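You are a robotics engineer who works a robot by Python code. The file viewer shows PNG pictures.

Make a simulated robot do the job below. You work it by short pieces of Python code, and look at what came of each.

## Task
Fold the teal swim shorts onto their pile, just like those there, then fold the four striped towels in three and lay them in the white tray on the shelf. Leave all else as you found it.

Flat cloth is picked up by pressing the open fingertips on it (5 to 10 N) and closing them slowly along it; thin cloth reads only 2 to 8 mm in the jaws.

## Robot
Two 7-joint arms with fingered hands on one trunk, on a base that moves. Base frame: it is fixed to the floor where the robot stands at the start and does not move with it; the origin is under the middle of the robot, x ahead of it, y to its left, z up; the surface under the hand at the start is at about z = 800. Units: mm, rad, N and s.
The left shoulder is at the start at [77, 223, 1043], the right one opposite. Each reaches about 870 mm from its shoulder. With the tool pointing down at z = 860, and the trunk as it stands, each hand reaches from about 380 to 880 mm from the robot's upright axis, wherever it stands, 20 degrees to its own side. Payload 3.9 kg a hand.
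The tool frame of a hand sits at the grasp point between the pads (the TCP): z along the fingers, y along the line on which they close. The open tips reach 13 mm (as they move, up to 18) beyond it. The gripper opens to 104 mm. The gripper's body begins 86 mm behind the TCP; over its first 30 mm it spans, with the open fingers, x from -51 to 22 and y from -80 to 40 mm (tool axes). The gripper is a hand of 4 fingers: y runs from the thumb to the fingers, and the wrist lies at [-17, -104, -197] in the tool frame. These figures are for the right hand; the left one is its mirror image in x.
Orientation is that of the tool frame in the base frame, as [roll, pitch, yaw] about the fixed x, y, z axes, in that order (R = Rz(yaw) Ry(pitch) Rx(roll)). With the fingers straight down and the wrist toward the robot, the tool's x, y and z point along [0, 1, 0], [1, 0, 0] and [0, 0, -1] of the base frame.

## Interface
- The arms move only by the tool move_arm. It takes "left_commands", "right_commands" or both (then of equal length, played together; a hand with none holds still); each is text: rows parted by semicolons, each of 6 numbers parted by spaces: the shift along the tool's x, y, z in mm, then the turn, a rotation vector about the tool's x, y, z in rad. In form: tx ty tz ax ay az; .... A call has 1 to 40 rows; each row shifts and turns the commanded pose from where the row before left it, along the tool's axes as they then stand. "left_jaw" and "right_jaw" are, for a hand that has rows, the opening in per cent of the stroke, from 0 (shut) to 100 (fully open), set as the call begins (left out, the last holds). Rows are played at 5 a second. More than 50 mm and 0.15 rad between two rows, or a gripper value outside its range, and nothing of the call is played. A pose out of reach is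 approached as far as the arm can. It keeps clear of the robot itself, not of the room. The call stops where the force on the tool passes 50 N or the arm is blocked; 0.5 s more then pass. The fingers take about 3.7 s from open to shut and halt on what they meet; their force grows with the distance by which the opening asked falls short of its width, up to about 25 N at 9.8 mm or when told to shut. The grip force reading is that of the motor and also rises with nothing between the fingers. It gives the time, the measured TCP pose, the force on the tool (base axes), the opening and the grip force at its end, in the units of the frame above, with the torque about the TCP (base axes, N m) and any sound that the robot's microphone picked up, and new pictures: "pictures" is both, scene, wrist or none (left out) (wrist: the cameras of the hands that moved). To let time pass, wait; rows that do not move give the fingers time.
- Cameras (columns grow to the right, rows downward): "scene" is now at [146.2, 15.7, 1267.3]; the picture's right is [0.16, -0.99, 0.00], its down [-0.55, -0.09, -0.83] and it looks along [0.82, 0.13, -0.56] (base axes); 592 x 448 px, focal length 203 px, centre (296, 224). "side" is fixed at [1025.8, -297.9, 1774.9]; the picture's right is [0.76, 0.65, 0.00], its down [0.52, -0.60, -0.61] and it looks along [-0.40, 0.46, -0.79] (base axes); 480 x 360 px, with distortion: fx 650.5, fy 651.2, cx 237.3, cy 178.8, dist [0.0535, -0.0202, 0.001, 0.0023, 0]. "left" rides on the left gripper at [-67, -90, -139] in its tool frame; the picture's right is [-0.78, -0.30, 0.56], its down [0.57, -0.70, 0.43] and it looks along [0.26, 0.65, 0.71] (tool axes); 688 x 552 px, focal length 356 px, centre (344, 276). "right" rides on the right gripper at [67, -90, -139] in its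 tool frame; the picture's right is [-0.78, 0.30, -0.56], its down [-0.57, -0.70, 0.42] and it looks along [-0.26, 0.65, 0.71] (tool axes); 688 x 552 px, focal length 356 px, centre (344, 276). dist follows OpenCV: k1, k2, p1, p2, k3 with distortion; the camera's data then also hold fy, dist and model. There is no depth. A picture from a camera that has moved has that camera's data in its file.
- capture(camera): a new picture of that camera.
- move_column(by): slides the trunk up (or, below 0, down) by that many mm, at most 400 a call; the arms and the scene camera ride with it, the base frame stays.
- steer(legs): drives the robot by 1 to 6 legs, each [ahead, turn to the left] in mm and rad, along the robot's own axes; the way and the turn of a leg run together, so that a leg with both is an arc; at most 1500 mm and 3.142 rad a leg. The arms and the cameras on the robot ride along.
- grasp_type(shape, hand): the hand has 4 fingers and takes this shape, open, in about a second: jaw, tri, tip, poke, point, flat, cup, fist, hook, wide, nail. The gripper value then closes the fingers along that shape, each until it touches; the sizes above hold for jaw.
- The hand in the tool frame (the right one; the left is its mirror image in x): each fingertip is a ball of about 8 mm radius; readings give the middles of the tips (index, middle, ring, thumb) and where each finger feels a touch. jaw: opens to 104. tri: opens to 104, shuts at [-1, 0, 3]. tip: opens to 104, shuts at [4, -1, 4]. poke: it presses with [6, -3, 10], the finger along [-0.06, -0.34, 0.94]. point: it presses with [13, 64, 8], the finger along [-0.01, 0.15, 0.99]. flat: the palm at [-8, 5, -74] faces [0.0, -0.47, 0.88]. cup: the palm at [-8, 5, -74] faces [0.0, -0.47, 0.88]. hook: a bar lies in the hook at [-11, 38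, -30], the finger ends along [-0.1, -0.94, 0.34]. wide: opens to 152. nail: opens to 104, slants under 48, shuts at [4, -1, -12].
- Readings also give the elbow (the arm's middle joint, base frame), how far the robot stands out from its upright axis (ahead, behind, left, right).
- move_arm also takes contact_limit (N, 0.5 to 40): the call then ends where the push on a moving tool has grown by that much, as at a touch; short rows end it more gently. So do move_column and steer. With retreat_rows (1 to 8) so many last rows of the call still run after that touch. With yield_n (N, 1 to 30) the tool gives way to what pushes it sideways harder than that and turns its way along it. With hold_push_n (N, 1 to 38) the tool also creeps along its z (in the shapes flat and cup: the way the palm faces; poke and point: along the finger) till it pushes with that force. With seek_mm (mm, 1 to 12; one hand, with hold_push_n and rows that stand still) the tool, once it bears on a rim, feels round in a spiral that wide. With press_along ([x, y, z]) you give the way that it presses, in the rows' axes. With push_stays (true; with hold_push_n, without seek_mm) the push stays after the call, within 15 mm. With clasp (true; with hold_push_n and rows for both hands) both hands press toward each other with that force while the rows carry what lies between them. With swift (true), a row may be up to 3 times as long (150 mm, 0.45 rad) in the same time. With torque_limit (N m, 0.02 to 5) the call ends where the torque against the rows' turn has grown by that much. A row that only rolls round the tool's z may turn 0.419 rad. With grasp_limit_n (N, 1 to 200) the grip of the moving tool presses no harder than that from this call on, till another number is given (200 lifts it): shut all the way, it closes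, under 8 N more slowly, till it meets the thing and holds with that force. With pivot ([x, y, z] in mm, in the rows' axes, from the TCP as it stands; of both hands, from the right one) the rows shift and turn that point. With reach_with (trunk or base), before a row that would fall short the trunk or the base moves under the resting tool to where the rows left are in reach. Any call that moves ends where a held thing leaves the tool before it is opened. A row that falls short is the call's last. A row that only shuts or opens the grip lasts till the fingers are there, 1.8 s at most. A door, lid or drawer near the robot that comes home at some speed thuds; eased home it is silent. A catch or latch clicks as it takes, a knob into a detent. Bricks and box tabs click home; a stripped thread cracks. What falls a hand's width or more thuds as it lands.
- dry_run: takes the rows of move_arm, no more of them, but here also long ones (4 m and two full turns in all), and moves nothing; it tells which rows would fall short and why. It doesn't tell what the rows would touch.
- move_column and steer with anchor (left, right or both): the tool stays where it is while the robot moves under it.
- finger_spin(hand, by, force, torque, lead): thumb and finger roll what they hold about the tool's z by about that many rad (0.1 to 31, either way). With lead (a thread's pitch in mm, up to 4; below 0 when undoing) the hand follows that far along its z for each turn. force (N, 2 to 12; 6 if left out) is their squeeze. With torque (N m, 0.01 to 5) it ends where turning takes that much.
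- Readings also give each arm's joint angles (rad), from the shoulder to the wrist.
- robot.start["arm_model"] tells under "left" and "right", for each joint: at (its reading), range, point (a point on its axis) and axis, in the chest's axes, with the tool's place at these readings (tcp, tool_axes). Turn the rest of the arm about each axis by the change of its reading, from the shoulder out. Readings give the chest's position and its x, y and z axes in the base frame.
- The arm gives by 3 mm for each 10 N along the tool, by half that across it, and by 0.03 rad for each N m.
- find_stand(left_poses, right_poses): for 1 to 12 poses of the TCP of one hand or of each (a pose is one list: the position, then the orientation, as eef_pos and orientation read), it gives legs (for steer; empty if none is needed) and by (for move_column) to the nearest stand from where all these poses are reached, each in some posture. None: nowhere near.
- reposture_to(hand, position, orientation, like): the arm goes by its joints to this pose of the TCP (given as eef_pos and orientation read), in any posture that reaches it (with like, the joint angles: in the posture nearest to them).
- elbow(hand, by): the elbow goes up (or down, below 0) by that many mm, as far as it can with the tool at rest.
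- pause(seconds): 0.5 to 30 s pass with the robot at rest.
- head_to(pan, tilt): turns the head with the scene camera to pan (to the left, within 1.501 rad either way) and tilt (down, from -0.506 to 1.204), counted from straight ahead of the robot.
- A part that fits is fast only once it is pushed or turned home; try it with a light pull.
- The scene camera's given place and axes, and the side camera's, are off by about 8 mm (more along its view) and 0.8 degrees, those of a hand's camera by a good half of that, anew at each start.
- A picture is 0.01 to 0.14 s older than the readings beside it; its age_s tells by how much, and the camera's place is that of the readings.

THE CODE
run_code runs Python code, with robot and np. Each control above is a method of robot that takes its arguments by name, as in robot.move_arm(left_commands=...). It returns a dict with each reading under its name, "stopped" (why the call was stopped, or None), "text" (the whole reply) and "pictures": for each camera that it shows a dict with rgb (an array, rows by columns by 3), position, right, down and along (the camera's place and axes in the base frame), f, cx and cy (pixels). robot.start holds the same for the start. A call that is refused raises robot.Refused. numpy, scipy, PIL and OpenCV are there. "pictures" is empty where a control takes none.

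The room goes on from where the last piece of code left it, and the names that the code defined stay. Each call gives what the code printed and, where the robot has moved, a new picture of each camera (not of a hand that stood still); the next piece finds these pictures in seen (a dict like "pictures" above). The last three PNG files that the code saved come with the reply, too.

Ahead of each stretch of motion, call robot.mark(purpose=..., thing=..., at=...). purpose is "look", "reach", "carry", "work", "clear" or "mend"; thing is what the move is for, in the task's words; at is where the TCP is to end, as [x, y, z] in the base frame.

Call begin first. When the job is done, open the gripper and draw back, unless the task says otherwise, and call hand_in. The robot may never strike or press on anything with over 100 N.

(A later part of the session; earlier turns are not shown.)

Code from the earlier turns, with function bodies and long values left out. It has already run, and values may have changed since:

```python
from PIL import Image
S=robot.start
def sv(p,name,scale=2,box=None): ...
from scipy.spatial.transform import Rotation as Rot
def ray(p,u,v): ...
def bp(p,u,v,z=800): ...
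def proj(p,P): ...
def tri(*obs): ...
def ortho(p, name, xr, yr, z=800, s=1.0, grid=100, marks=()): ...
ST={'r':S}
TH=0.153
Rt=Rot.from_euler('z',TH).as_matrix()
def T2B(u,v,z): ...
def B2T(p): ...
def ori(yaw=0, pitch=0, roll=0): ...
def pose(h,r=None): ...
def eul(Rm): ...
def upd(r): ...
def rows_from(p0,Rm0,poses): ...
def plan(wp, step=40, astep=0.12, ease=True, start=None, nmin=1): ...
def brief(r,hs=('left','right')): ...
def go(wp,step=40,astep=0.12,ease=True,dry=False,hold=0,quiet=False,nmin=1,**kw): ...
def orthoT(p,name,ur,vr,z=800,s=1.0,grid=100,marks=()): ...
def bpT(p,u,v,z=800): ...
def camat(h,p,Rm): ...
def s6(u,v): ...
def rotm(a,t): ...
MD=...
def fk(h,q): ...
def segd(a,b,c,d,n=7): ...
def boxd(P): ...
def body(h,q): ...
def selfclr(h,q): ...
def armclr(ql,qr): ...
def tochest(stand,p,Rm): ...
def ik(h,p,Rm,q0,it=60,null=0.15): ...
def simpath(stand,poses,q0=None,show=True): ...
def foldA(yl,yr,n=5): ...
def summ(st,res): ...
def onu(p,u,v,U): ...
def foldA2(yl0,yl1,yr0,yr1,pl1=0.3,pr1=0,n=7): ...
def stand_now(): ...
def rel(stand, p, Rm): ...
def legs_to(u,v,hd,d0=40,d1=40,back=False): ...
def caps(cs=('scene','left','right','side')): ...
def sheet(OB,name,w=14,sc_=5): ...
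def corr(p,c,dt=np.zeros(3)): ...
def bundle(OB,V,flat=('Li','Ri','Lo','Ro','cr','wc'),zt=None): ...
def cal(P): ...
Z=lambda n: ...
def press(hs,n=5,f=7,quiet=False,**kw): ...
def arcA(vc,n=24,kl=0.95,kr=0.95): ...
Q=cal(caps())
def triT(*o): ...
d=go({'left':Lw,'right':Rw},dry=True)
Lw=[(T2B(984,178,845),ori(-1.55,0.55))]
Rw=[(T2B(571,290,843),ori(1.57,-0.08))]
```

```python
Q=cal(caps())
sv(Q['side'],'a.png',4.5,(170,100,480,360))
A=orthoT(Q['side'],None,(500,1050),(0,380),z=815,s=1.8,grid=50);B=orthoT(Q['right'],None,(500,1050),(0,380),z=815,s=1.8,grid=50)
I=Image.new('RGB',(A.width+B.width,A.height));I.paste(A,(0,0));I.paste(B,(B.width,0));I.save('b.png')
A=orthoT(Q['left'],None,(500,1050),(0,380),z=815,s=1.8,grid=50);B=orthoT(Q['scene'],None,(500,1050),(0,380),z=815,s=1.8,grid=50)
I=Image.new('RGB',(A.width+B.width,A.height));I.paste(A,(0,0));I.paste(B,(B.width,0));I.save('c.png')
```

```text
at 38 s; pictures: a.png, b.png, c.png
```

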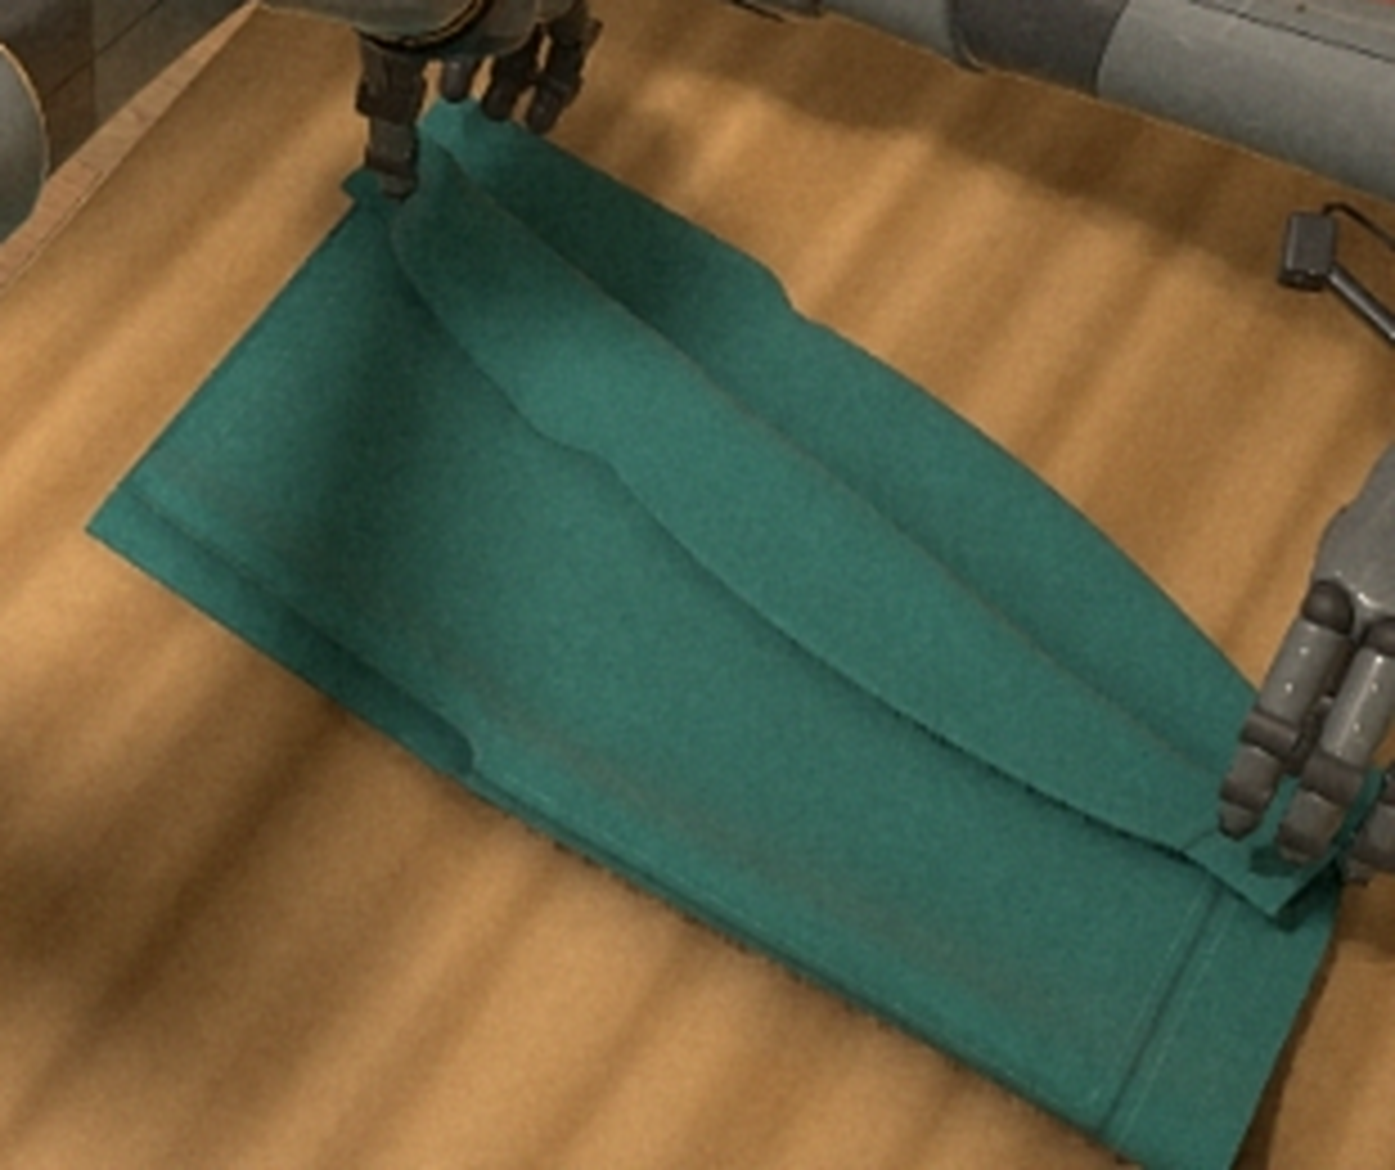

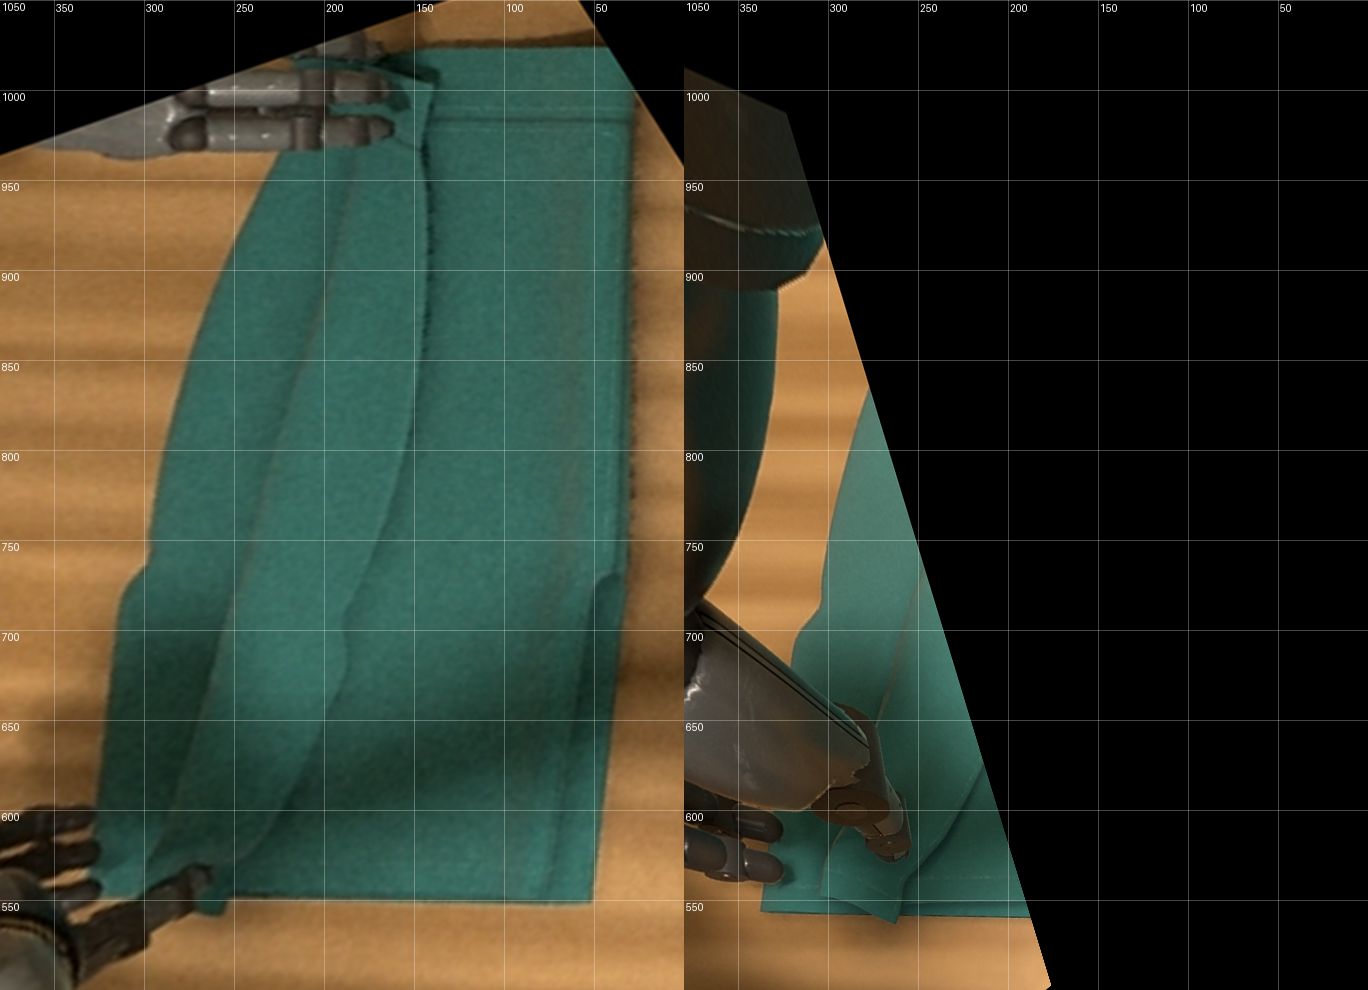

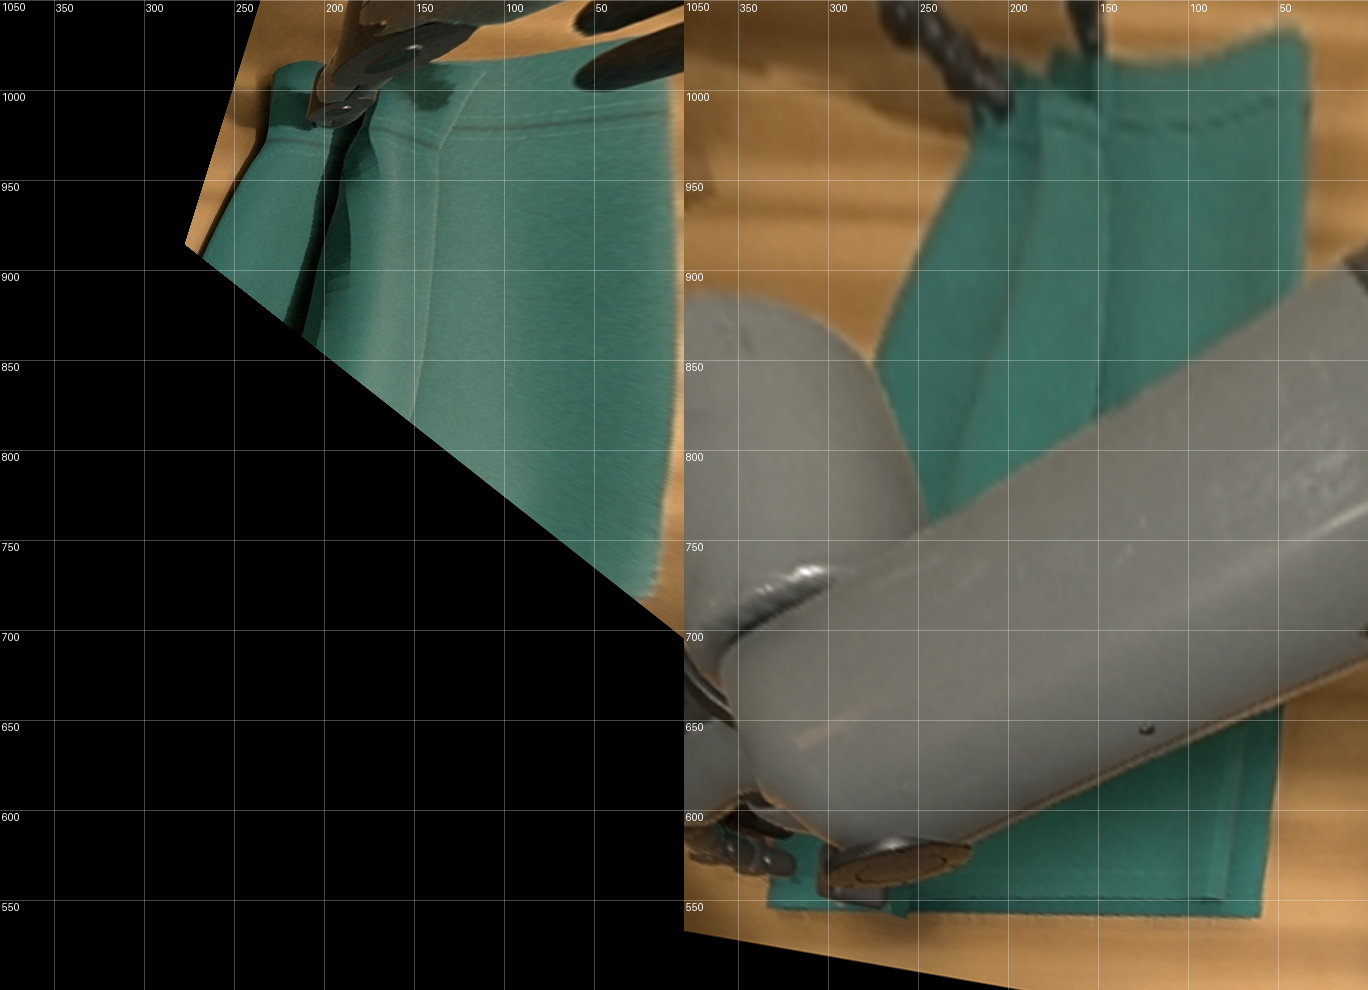

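```python
oL=ori(-1.7,-0.4)
def tcp_for(tipT,Rm,tip): return T2B(*tipT)-Rm@np.array(tip,float)
pL=tcp_for((792,130,824),oL,(0,44,4))
Lw=[(T2B(965,195,885),ori(-1.58,0.3)),(pL+[15,10,45],ori(-1.68,-0.3)),(pL,oL)]
Rw=[(T2B(580,262,880),ori(1.45,0)),(T2B(665,105,865),ori(0.65,0)),(T2B(678,88,830),ori(0.5))]
robot.mark(purpose='mend',thing='teal swim shorts: open the turned-back edge',at=pL.round().tolist())
d=go({'left':Lw,'right':Rw},dry=True)
if 'every row is in reach' in d['text']:
    r=go({'left':Lw,'right':Rw},left_jaw=70,right_jaw=15)
    r=press(['right'],5,4,push_stays=True)
    r=press(['left'],5,2,press_along=(oL.T@[0,0,-1]).round(3).tolist())
    print(r['left_fingertips'])
```

```text
12 rows: every row is in reach
left fingertips at the last pose, as now bent (base frame): [[752.0, 261.0, 830.0], [773.0, 262.0, 830.0], [794.0, 261.0, 834.0], [761.0, 320.0, 856.0]]
right fingertips at the last pose, as now bent (base frame): [[675.0, 217.0, 826.0], [689.0, 201.0, 826.0], [701.0, 184.0, 830.0], [631.0, 171.0, 827.0]]
t=41.2 stopped=None
 left T[796.9 168.9 845.8] y[-0.12 -0.91 -0.39] z[ 0.04  0.39 -0.92] F[0.5, 0.3, -0.1] open 72.2 gf 0.1
    q[0.614, 1.161, -0.408, 2.166, 1.539, -1.672, -0.389] elbow[639. 473. 969.]
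 right T[678.5  87.3 829.5] y[ 0.88  0.48 -0.  ] z[-0.01  0.01 -1.  ] F[0.0, 0.0, 0.0] open 16.1 gf 0.1
    q[1.798, 0.777, -1.763, 2.353, 0.819, -0.864, 1.478] elbow[ 510. -296. 1150.]
 base T[277. 109.] hd -0.341 chest z 1042
   left joints allow a turn about the tool's z of : [2.967, -1.745]
   right joints allow a turn about the tool's z of : [1.745, -0.524]
t=42.6 stopped=None
 right T[678.   88.1 821.5] y[ 0.88  0.48 -0.  ] z[-0.    0.01 -1.  ] F[0.1, 0.0, 0.1] open 16.1 gf 0.1
    q[1.778, 0.764, -1.773, 2.346, 0.789, -0.867, 1.487] elbow[ 513. -296. 1144.]
 base T[277. 109.] hd -0.341 chest z 1041
   left_mean force : [0.55, 0.53, -0.08]
   right_mean force : [0.09, 0.03, 0.09]
   right_still pressing with : 4
   right joints allow a turn about the tool's z of : [1.745, -0.524]
t=44.1 stopped=None
 left T[796.2 169.2 841.8] y[-0.12 -0.91 -0.39] z[ 0.04  0.38 -0.92] F[0.7, 0.2, -0.1] open 72.2 gf 0.1
    q[0.604, 1.161, -0.41, 2.168, 1.532, -1.663, -0.393] elbow[637. 475. 967.]
 base T[277. 109.] hd -0.341 chest z 1041
   left_mean force : [0.65, 0.5, -0.16]
   right_mean force : [-0.21, -0.16, 1.25]
   right_still pressing with : 4
   left joints allow a turn about the tool's z of : [2.967, -1.745]
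[[-11.5, 44.6, 4.2], [11.3, 44.6, 4.2], [32.8, 43.7, 1.3], [-0.3, -44.7, 2.6]]
at 44 s; pictures: scene, right, left, side
```

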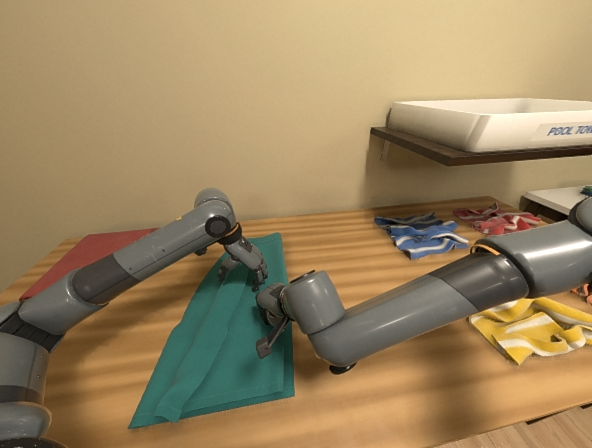

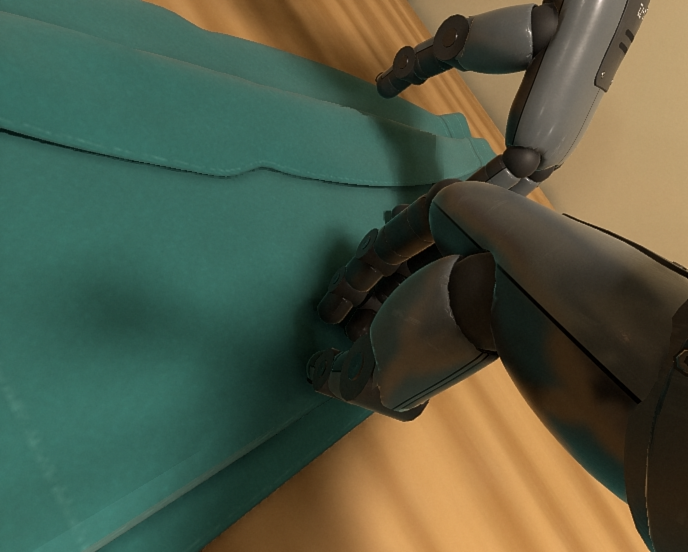

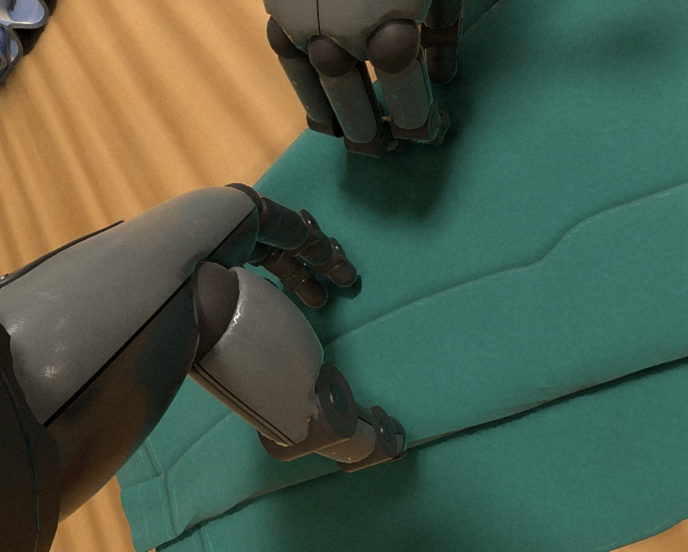

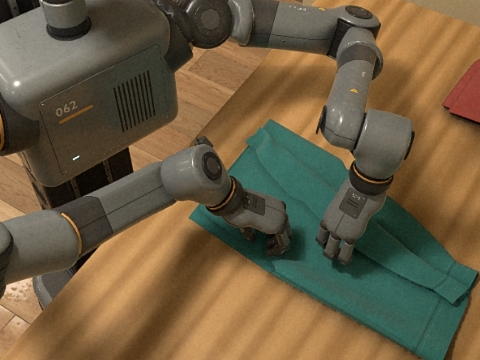

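```python
pL0,oL0=pose('left')
r=go({'left':[(pL0+[0,0,-10],oL)]},step=2,ease=False,contact_limit=1.2)
print(r['right_wrist_force'],B2T(r['right_eef_pos']))
```

```text
t=45.7 stopped=stopped in row 5 (left hand): the force on the tool changed by as much as was asked; the commanded pose now lies on the row's line, as far along as the tool got
 left T[795.4 168.8 834.9] y[-0.12 -0.91 -0.39] z[ 0.05  0.39 -0.92] F[0.7, 0.2, 1.5] open 72.0 gf 0.0
    q[0.592, 1.159, -0.422, 2.173, 1.511, -1.651, -0.4] elbow[635. 475. 965.]
 base T[277. 109.] hd -0.341 chest z 1041
   right_still pressing with : 4
   left joints allow a turn about the tool's z of : [2.967, -1.745]
   stopped in row 5 (left hand) : the force on the tool changed by as much as was asked; the commanded pose now lies on the row's line, as far along as the tool got
[-0.4, -0.3, 4.0] [678.40377187  88.44185836 818.1       ]
at 46 s; pictures: scene, left, side
```

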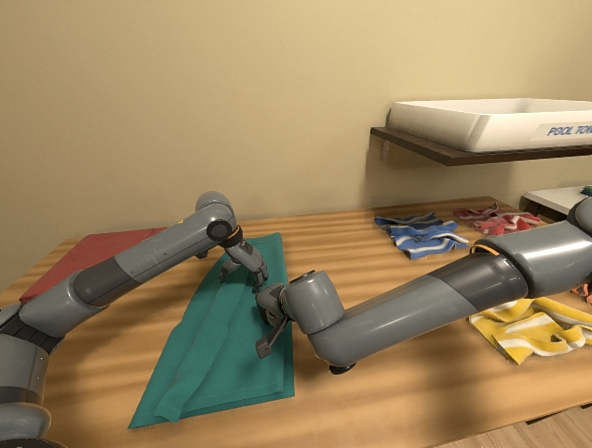

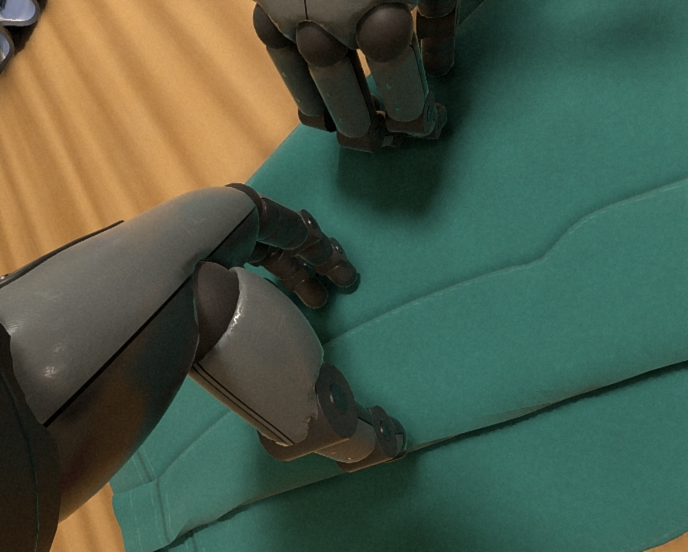

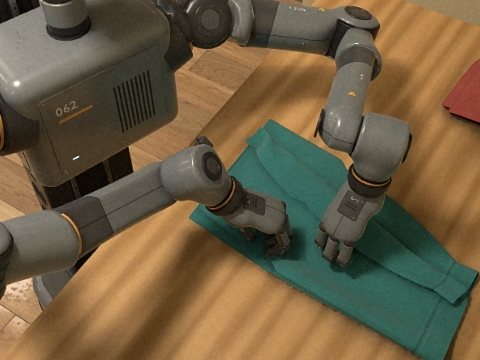

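```python
robot.mark(purpose='mend',thing='teal swim shorts: open the turned-back edge',at=T2B(828,350,838).round().tolist())
r=go({'left':[(T2B(797,176,836.6),oL),(T2B(816,280,836.8),oL)]},step=14)
```

```text
t=48.1 stopped=None
 left T[816.5 280.  837. ] y[-0.12 -0.91 -0.39] z[ 0.05  0.39 -0.92] F[0.6, 0.4, -0.1] open 72.4 gf 0.1
    q[0.284, 1.384, -0.127, 2.121, 1.658, -1.595, -0.681] elbow[580. 532. 998.]
 base T[277. 109.] hd -0.341 chest z 1041
   right_still pressing with : 4
   left joints allow a turn about the tool's z of : [2.793, -2.094]
at 48 s; pictures: scene, left, side
```

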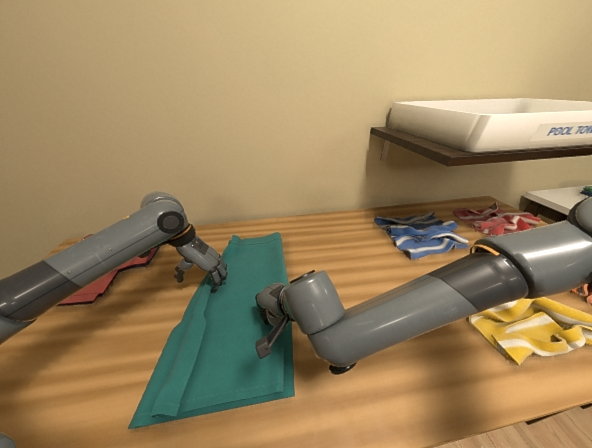

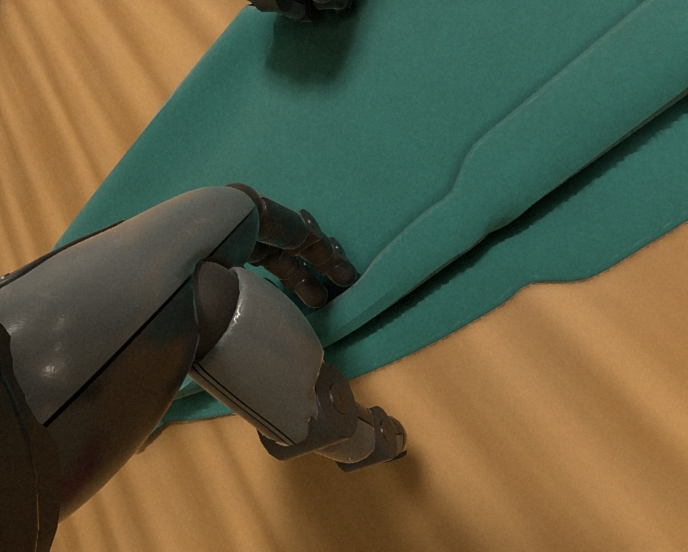

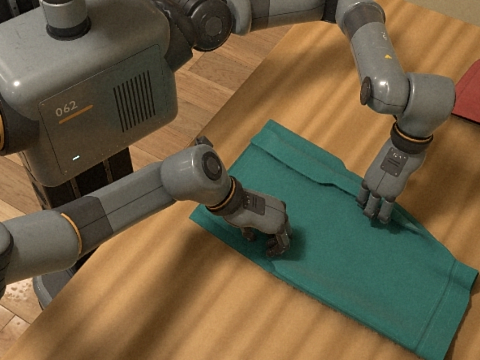

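```python
robot.mark(purpose='mend',thing='teal swim shorts: open the turned-back edge',at=T2B(720,342,838).round().tolist())
r=go({'left':[(T2B(808,312,837.2),oL),(T2B(770,330,837.6),oL),(T2B(715,338,837.8),oL)]},step=14)
```

```text
t=50.8 stopped=None
 left T[715.5 338.2 837.4] y[-0.11 -0.91 -0.39] z[ 0.05  0.39 -0.92] F[0.8, 0.7, 0.0] open 72.4 gf 0.0
    q[-0.407, 1.269, 0.546, 2.442, 1.677, -1.676, -0.714] elbow[469. 571. 974.]
 base T[277. 109.] hd -0.341 chest z 1041
   right_still pressing with : 4
   left joints allow a turn about the tool's z of : [2.793, -0.175]
at 51 s; pictures: scene, left, side
```

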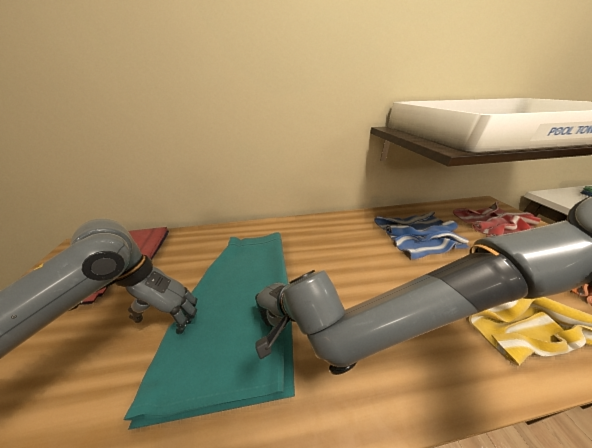

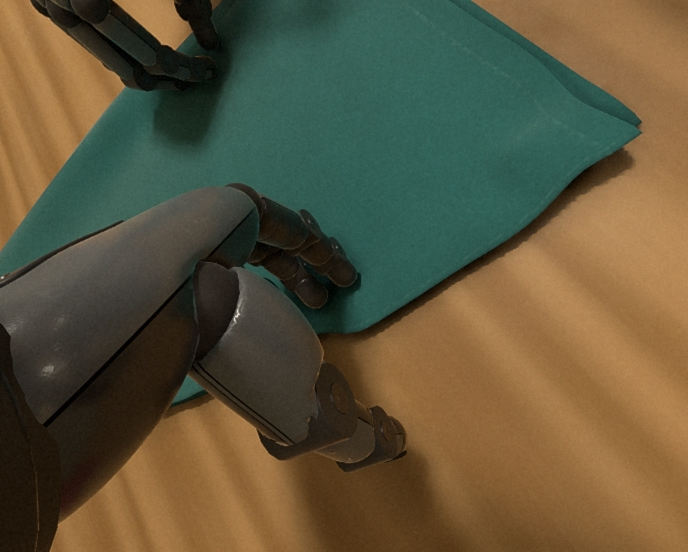

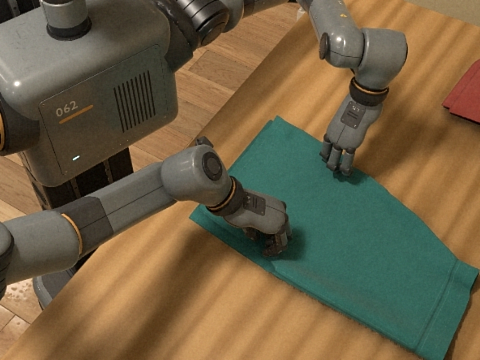

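```python
SB=(135,160,0.0,1041)
hl=rel(SB,T2B(590,303,880),ori(0)); hr=rel(SB,T2B(590,105,880),ori(0))
print(B2T(hl[0]),B2T(hr[0]))
pl,_=pose('left');pr,_=pose('right')
Lw=[(pl+T2B(5,0,45),ori(-1.5,-0.35)),hl];Rw=[(pr+T2B(3,-8,45),ori(0.42)),hr]
d=go({'left':Lw,'right':Rw},dry=True)
lg=legs_to(*SB[:3],d0=20,d1=20,back=True);print(lg)
if 'every row is in reach' in d['text']:
    robot.mark(purpose='reach',thing='teal swim shorts, hems',at=T2B(590,105,817).round().tolist())
    r=go({'left':Lw,'right':Rw},left_jaw=50,right_jaw=50)
    r=upd(robot.steer(legs=lg)); brief(r)
    Q=cal(caps())
    orthoT(Q['scene'],'a.png',(420,1220),(-200,850),z=806,s=1.2,grid=50)
```

```text
[754.12195029  91.88568863 880.4       ] [687.90487367 -94.71361138 880.4       ]
13 rows: left hand would fall short: row 8, 9, 10, 11, 12, 13 (row 8: joint 1, 4 at its end (1 is at the shoulder); short by 26.0 mm and 0.122 rad; another posture of the arm reaches the last pose; with reach_with the robot looks for a place from which the rows are in reach)
left fingertips at the last pose, as now bent (base frame): [[772.0, 186.0, 877.0], [776.0, 208.0, 877.0], [780.0, 229.0, 880.0], [686.0, 214.0, 878.0]]
right fingertips at the last pose, as now bent (base frame): [[706.0, 17.0, 877.0], [704.0, -2.0, 877.0], [698.0, -20.0, 880.0], [684.0, 14.0, 879.0]]
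[[-20.0, -0.027], [-111.7, 0.0], [-20.0, 0.368]]
at 51 s; pictures: scene, side
```

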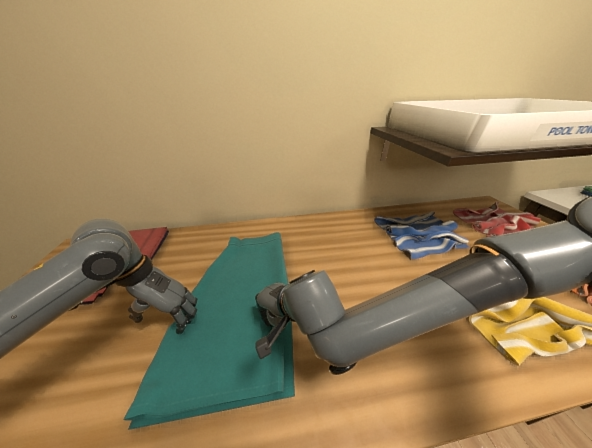

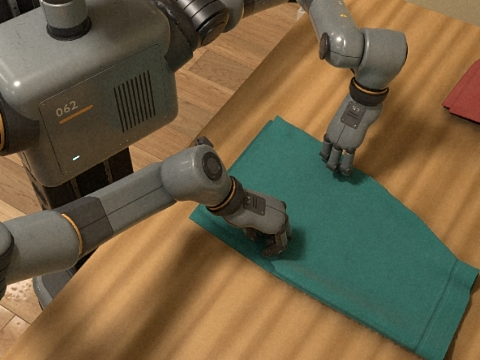

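```python
def dry(wp,**k):
    pl=plan(wp,**k); r=robot.dry_run(**{h+'_commands':rows_from(*pose(h),pl[h]) for h in pl})
    t=r['text'].split('\n'); t=' | '.join(x for x in t if 'fingertips' not in x); print(len(list(pl.values())[0]),'rows:',t); return 'every row is in reach' in t
Lw=[(pl+T2B(25,-5,45),ori(-1.6,-0.35)),(T2B(800,200,895),ori(-1.0,-0.15)),hl];Rw=[(pr+T2B(3,-8,45),ori(0.42)),(T2B(685,-20,880),ori(0.05)),hr]
if dry({'left':Lw,'right':Rw}):
    robot.mark(purpose='reach',thing='teal swim shorts, hems',at=T2B(590,105,817).round().tolist())
    r=go({'left':Lw,'right':Rw},left_jaw=50,right_jaw=50)
    r=upd(robot.steer(legs=lg)); brief(r)
    Q=cal(caps())
    orthoT(Q['scene'],'a.png',(420,1220),(-200,850),z=806,s=1.2,grid=50)
```

```text
14 rows: every row is in reach
t=54.3 stopped=stopped in row 14 (left hand): the arm was blocked (forearm on something outside); the commanded pose is now the measured one
 left T[773.1 113.4 888.7] y[ 0.89 -0.46 -0.02] z[-0.01  0.02 -1.  ] F[0.3, 0.1, 0.1] open 51.8 gf 0.1
    q[0.389, 0.806, -0.298, 2.513, 0.677, -1.838, 0.805] elbow[606. 432. 865.]
 right T[684.6 -82.1 879.6] y[ 0.97 -0.26  0.  ] z[ 0.  0. -1.] F[0.0, -0.4, 0.2] open 51.7 gf 0.0
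    q[1.166, 1.047, -1.124, 2.513, 0.84, -1.618, 1.578] elbow[ 427. -384. 1030.]
 base T[277. 109.] hd -0.341 chest z 1041
   left joints allow a turn about the tool's z of : [4.189, -1.745]
   right joints allow a turn about the tool's z of : [1.396, -4.538]
   the left forearm leant on something, up to 64 N : 
   hardest press of base, trunk or arm so far : 36 N
   stops so far : 1
   stopped in row 14 (left hand) : the arm was blocked (forearm on something outside); the commanded pose is now the measured one
t=56.6 stopped=stopped in leg 2: the robot was blocked (no touch is felt); the commanded pose is now the measured one
 left T[740.5 112.1 889.9] y[ 0.87 -0.49 -0.02] z[-0.01  0.03 -1.  ] F[0.3, 0.0, 0.1] open 51.8 gf 0.0
    q[0.394, 0.806, -0.295, 2.512, 0.684, -1.841, 0.805] elbow[583. 433. 866.]
 right T[645.6 -80.8 879.9] y[ 0.96 -0.29  0.  ] z[ 0.  0. -1.] F[0.1, 0.0, 0.1] open 51.7 gf 0.1
    q[1.166, 1.047, -1.122, 2.513, 0.841, -1.616, 1.578] elbow[ 377. -375. 1030.]
 base T[242. 117.] hd -0.370 chest z 1041
   the left forearm leant on something, up to 34 N : 
   hardest press of base, trunk or arm so far : 36 N
   stops so far : 2
   stopped in leg 2 : the robot was blocked (no touch is felt); the commanded pose is now the measured one
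at 57 s; hardest press of base, trunk or arm so far: 36 N; pictures: scene, right, left, side, a.png
```

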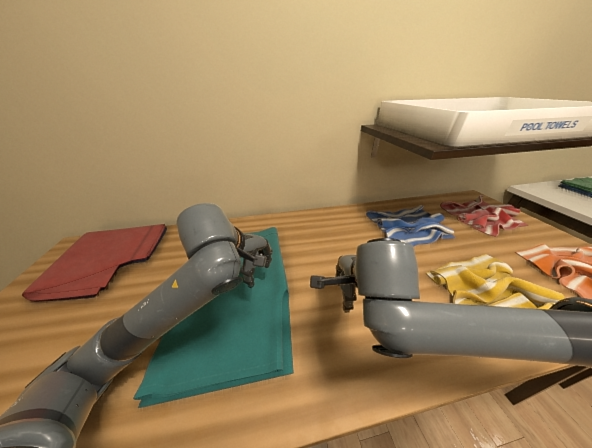

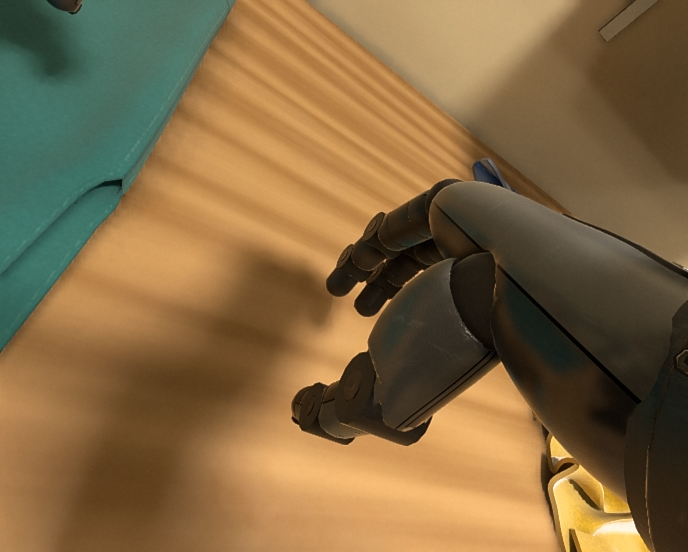

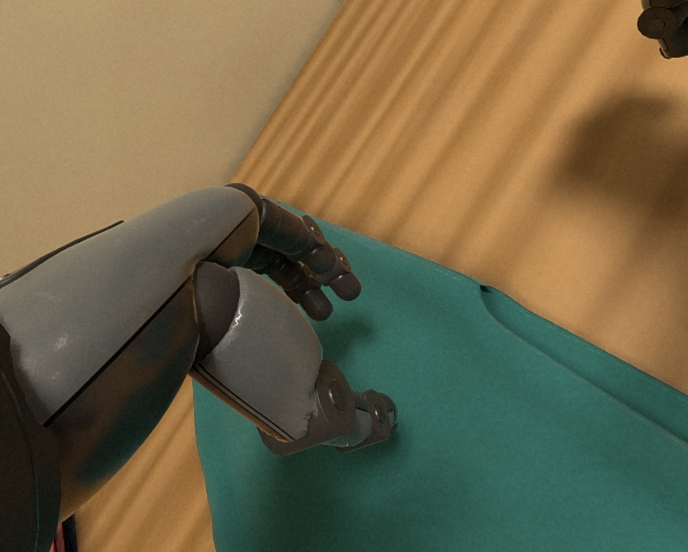

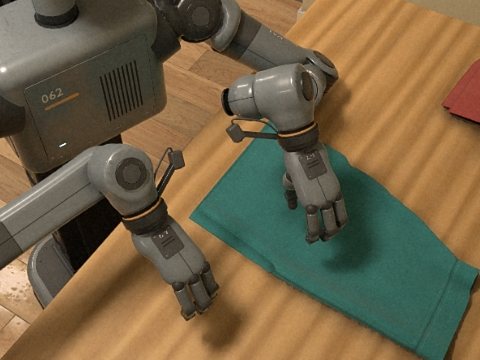

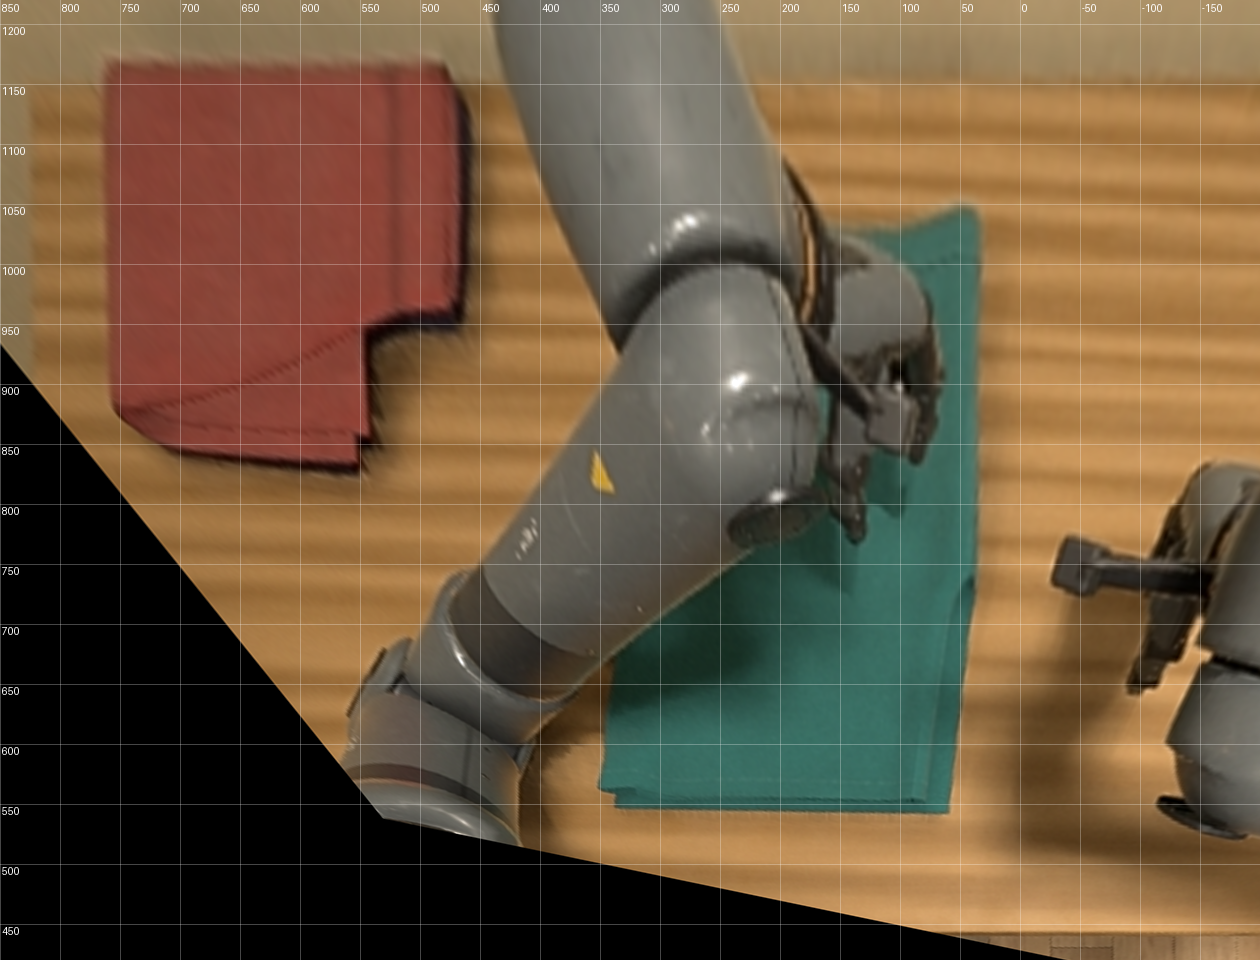

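```python
class Halt(Exception): pass
def chk(r,ok=False):
    upd(r)
    if r['stopped'] and not ok:
        brief(r); raise Halt(r['stopped'])
    return r
IGN=('joints allow','hardest press','stops so far')
def brief(r,hs=('left','right')):
    s='t=%.1f stopped=%s'%(r['time'],r['stopped'])
    for h in hs:
        p,Rm=pose(h,r)
        s+='\n %s T%s y%s z%s F%s open %s gf %s'%(h,B2T(p).round(1),(Rt.T@Rm[:,1]).round(2),(Rt.T@Rm[:,2]).round(2),r[h+'_wrist_force'],r[h+'_opening'],r[h+'_gripper_force'])
        s+='\n    q%s elbow%s'%(np.round(r[h+'_joint angles'],2).tolist(),B2T(r[h+'_elbow']).round())
    x=r['robot x, y, heading']; s+='\n base T%s hd %.3f chest z %.0f'%(B2T([x[0],x[1],0])[:2].round(),x[2]-TH,r['chest position'][2])
    print(s)
    for k,v in r.items():
        if k not in S and not any(i in k for i in IGN): print('  ',k,':',v)
def go(wp,step=40,astep=0.12,ease=True,hold=0,quiet=False,nmin=1,ok=False,**kw):
    pl=plan(wp,step,astep,ease,nmin=nmin)
    for h in pl: pl[h]+= [pl[h][-1]]*hold
    args={h+'_commands':rows_from(*pose(h),pl[h]) for h in pl}
    r=chk(robot.move_arm(**args,**kw),ok or 'contact_limit' in kw)
    if not quiet: brief(r,list(wp))
    return r
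def press(hs,n=5,f=7,quiet=False,**kw):
    r=chk(robot.move_arm(**{h+'_commands':Z(n) for h in hs},hold_push_n=f,**kw))
    if not quiet: brief(r,hs)
    return r
robot.mark(purpose='mend',thing='lift the left elbow off the table',at=(pose('left')[0]+[0,0,130]).round().tolist())
r=chk(robot.move_column(by=130)); brief(r)
```

```text
t=58.8 stopped=None
 left T[ 740.5  112.4 1019.1] y[ 0.87 -0.49 -0.02] z[-0.01  0.03 -1.  ] F[0.5, 0.2, -0.1] open 51.8 gf 0.1
    q[0.39, 0.81, -0.3, 2.51, 0.68, -1.84, 0.8] elbow[583. 434. 995.]
 right T[ 646.   -80.6 1008.9] y[ 0.96 -0.29  0.  ] z[ 0.  0. -1.] F[0.2, 0.1, 0.1] open 51.7 gf 0.0
    q[1.17, 1.05, -1.12, 2.51, 0.84, -1.62, 1.58] elbow[ 378. -375. 1160.]
 base T[242. 117.] hd -0.370 chest z 1171
at 59 s; hardest press of base, trunk or arm so far: 36 N; pictures: scene, right, left, side
```

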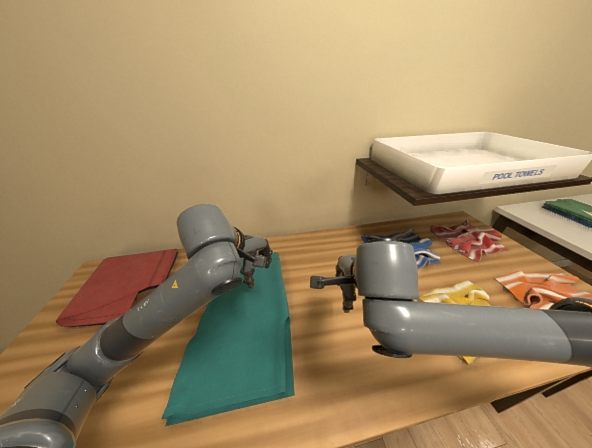

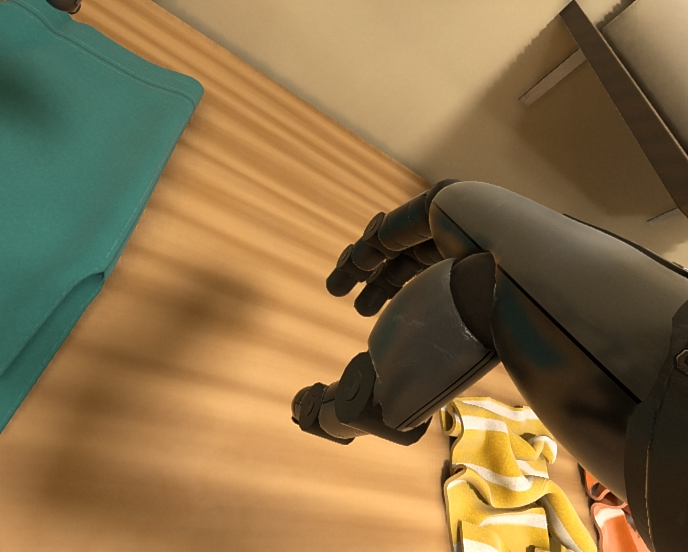

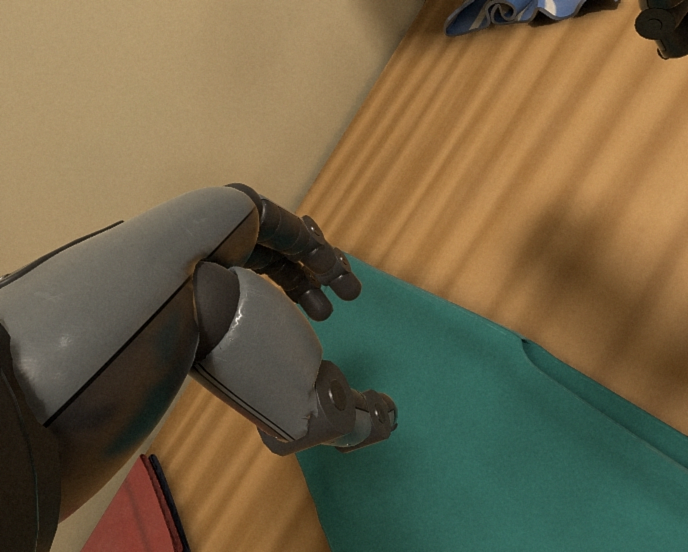

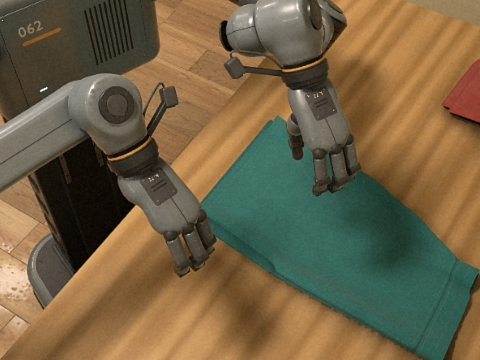

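```python
def predict(wp,null=0.0,show=True,stand=None,q0=None,start=None):
    pl=plan(wp,step=20,astep=0.06,ease=False,start=start); st=stand or stand_now()
    q={h:np.array((q0 or {}).get(h,ST['r'][h+'_joint angles'])) for h in('left','right')}; u,v,hd,z=st
    Rc=Rot.from_euler('z',hd).as_matrix(); out=[]; worst=dict(err=0,elbz=1e9,self=1e9,arms=1e9,lim=9,q4=0,shelf=1e9,wall=1e9)
    for i in range(len(list(pl.values())[0])):
        for h in pl:
            q[h],e=ik(h,*tochest(st,*pl[h][i]),q[h],it=25,null=null); rg=MD[h]['rg']
            B=[(Rc@a+[u,v,z],Rc@b+[u,v,z],r_) for a,b,r_ in body(h,q[h])]
            worst['err']=max(worst['err'],e); worst['elbz']=min(worst['elbz'],B[0][1][2]); worst['self']=min(worst['self'],selfclr(h,q[h]))
            worst['lim']=min(worst['lim'],np.min(np.minimum(q[h]-rg[:,0],rg[:,1]-q[h])[[0,1,2,4,5,6]])); worst['q4']=max(worst['q4'],q[h][3])
            t=np.linspace(0,1,8)[:,None]
            for a,b,r_ in B:
                Pp=a+(b-a)*t; worst['shelf']=min(worst['shelf'],np.linalg.norm(np.maximum(np.maximum(SH[0]-Pp,Pp-SH[1]),0),axis=1).min()-r_-8)
                worst['wall']=min(worst['wall'],1175-Pp[:,0].max()-r_)
        worst['arms']=min(worst['arms'],armclr(q['left'],q['right']))
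    if show: print({k:round(float(x),2) for k,x in worst.items()},{h:(q[h].round(2).tolist(),(Rc@fk(h,q[h])[2][3]+[u,v,z]).round().tolist()) for h in pl})
    return worst,q
SH=(np.array([780,-1000,1115]),np.array([1200,-330,1145]))
SB=(115,172,0.0,1171)
lg=legs_to(*SB[:3],d0=20,d1=20,back=True);print(lg)
robot.mark(purpose='reach',thing='teal swim shorts, hems',at=T2B(597,108,817).round().tolist())
r=chk(robot.steer(legs=lg)); brief(r)
Q=cal(caps())
orthoT(Q['side'],'a.png',(500,1060),(-50,420),z=807,s=1.8,grid=50)
wp={'left':[(T2B(602,303,828),ori(-0.05))],'right':[(T2B(597,110,828),ori(0.05))]}
predict(wp);predict(wp,0.05);dry(wp)
```

```text
[[-20.0, -0.074], [-99.3, 0.0], [-20.0, 0.444]]
t=61.9 stopped=None
 left T[ 581.8  345.5 1019.9] y[ 0.99 -0.15 -0.02] z[-0.01  0.02 -1.  ] F[0.4, 0.2, 0.0] open 51.8 gf 0.1
    q[0.39, 0.81, -0.3, 2.51, 0.68, -1.84, 0.8] elbow[321. 590. 995.]
 right T[ 562.7  131.4 1009.9] y[1.   0.07 0.  ] z[ 0.  0. -1.] F[0.3, -0.3, 0.2] open 51.7 gf 0.1
    q[1.16, 1.04, -1.12, 2.51, 0.84, -1.62, 1.58] elbow[ 418. -238. 1158.]
 base T[114. 171.] hd -0.007 chest z 1171
{'err': 9.77, 'elbz': 946.16, 'self': 148.21, 'arms': 32.35, 'lim': 0.2, 'q4': 2.48, 'shelf': 311.39, 'wall': 538.0} {'left': ([0.17, 0.71, -0.71, 2.22, 0.13, -1.39, 0.94], [258.0, 564.0, 946.0]), 'right': ([0.9, 0.96, -1.45, 2.21, 0.33, -1.31, 1.61], [394.0, -242.0, 1080.0])}
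{'err': 13.4, 'elbz': 970.24, 'self': 152.56, 'arms': 32.35, 'lim': 0.24, 'q4': 2.48, 'shelf': 311.11, 'wall': 537.99} {'left': ([0.24, 0.82, -0.79, 2.23, 0.18, -1.36, 1.04], [274.0, 586.0, 970.0]), 'right': ([0.9, 0.96, -1.44, 2.21, 0.33, -1.31, 1.61], [393.0, -242.0, 1080.0])}
6 rows: every row is in reach
at 62 s; hardest press of base, trunk or arm so far: 36 N; pictures: scene, right, left, side, a.png
```

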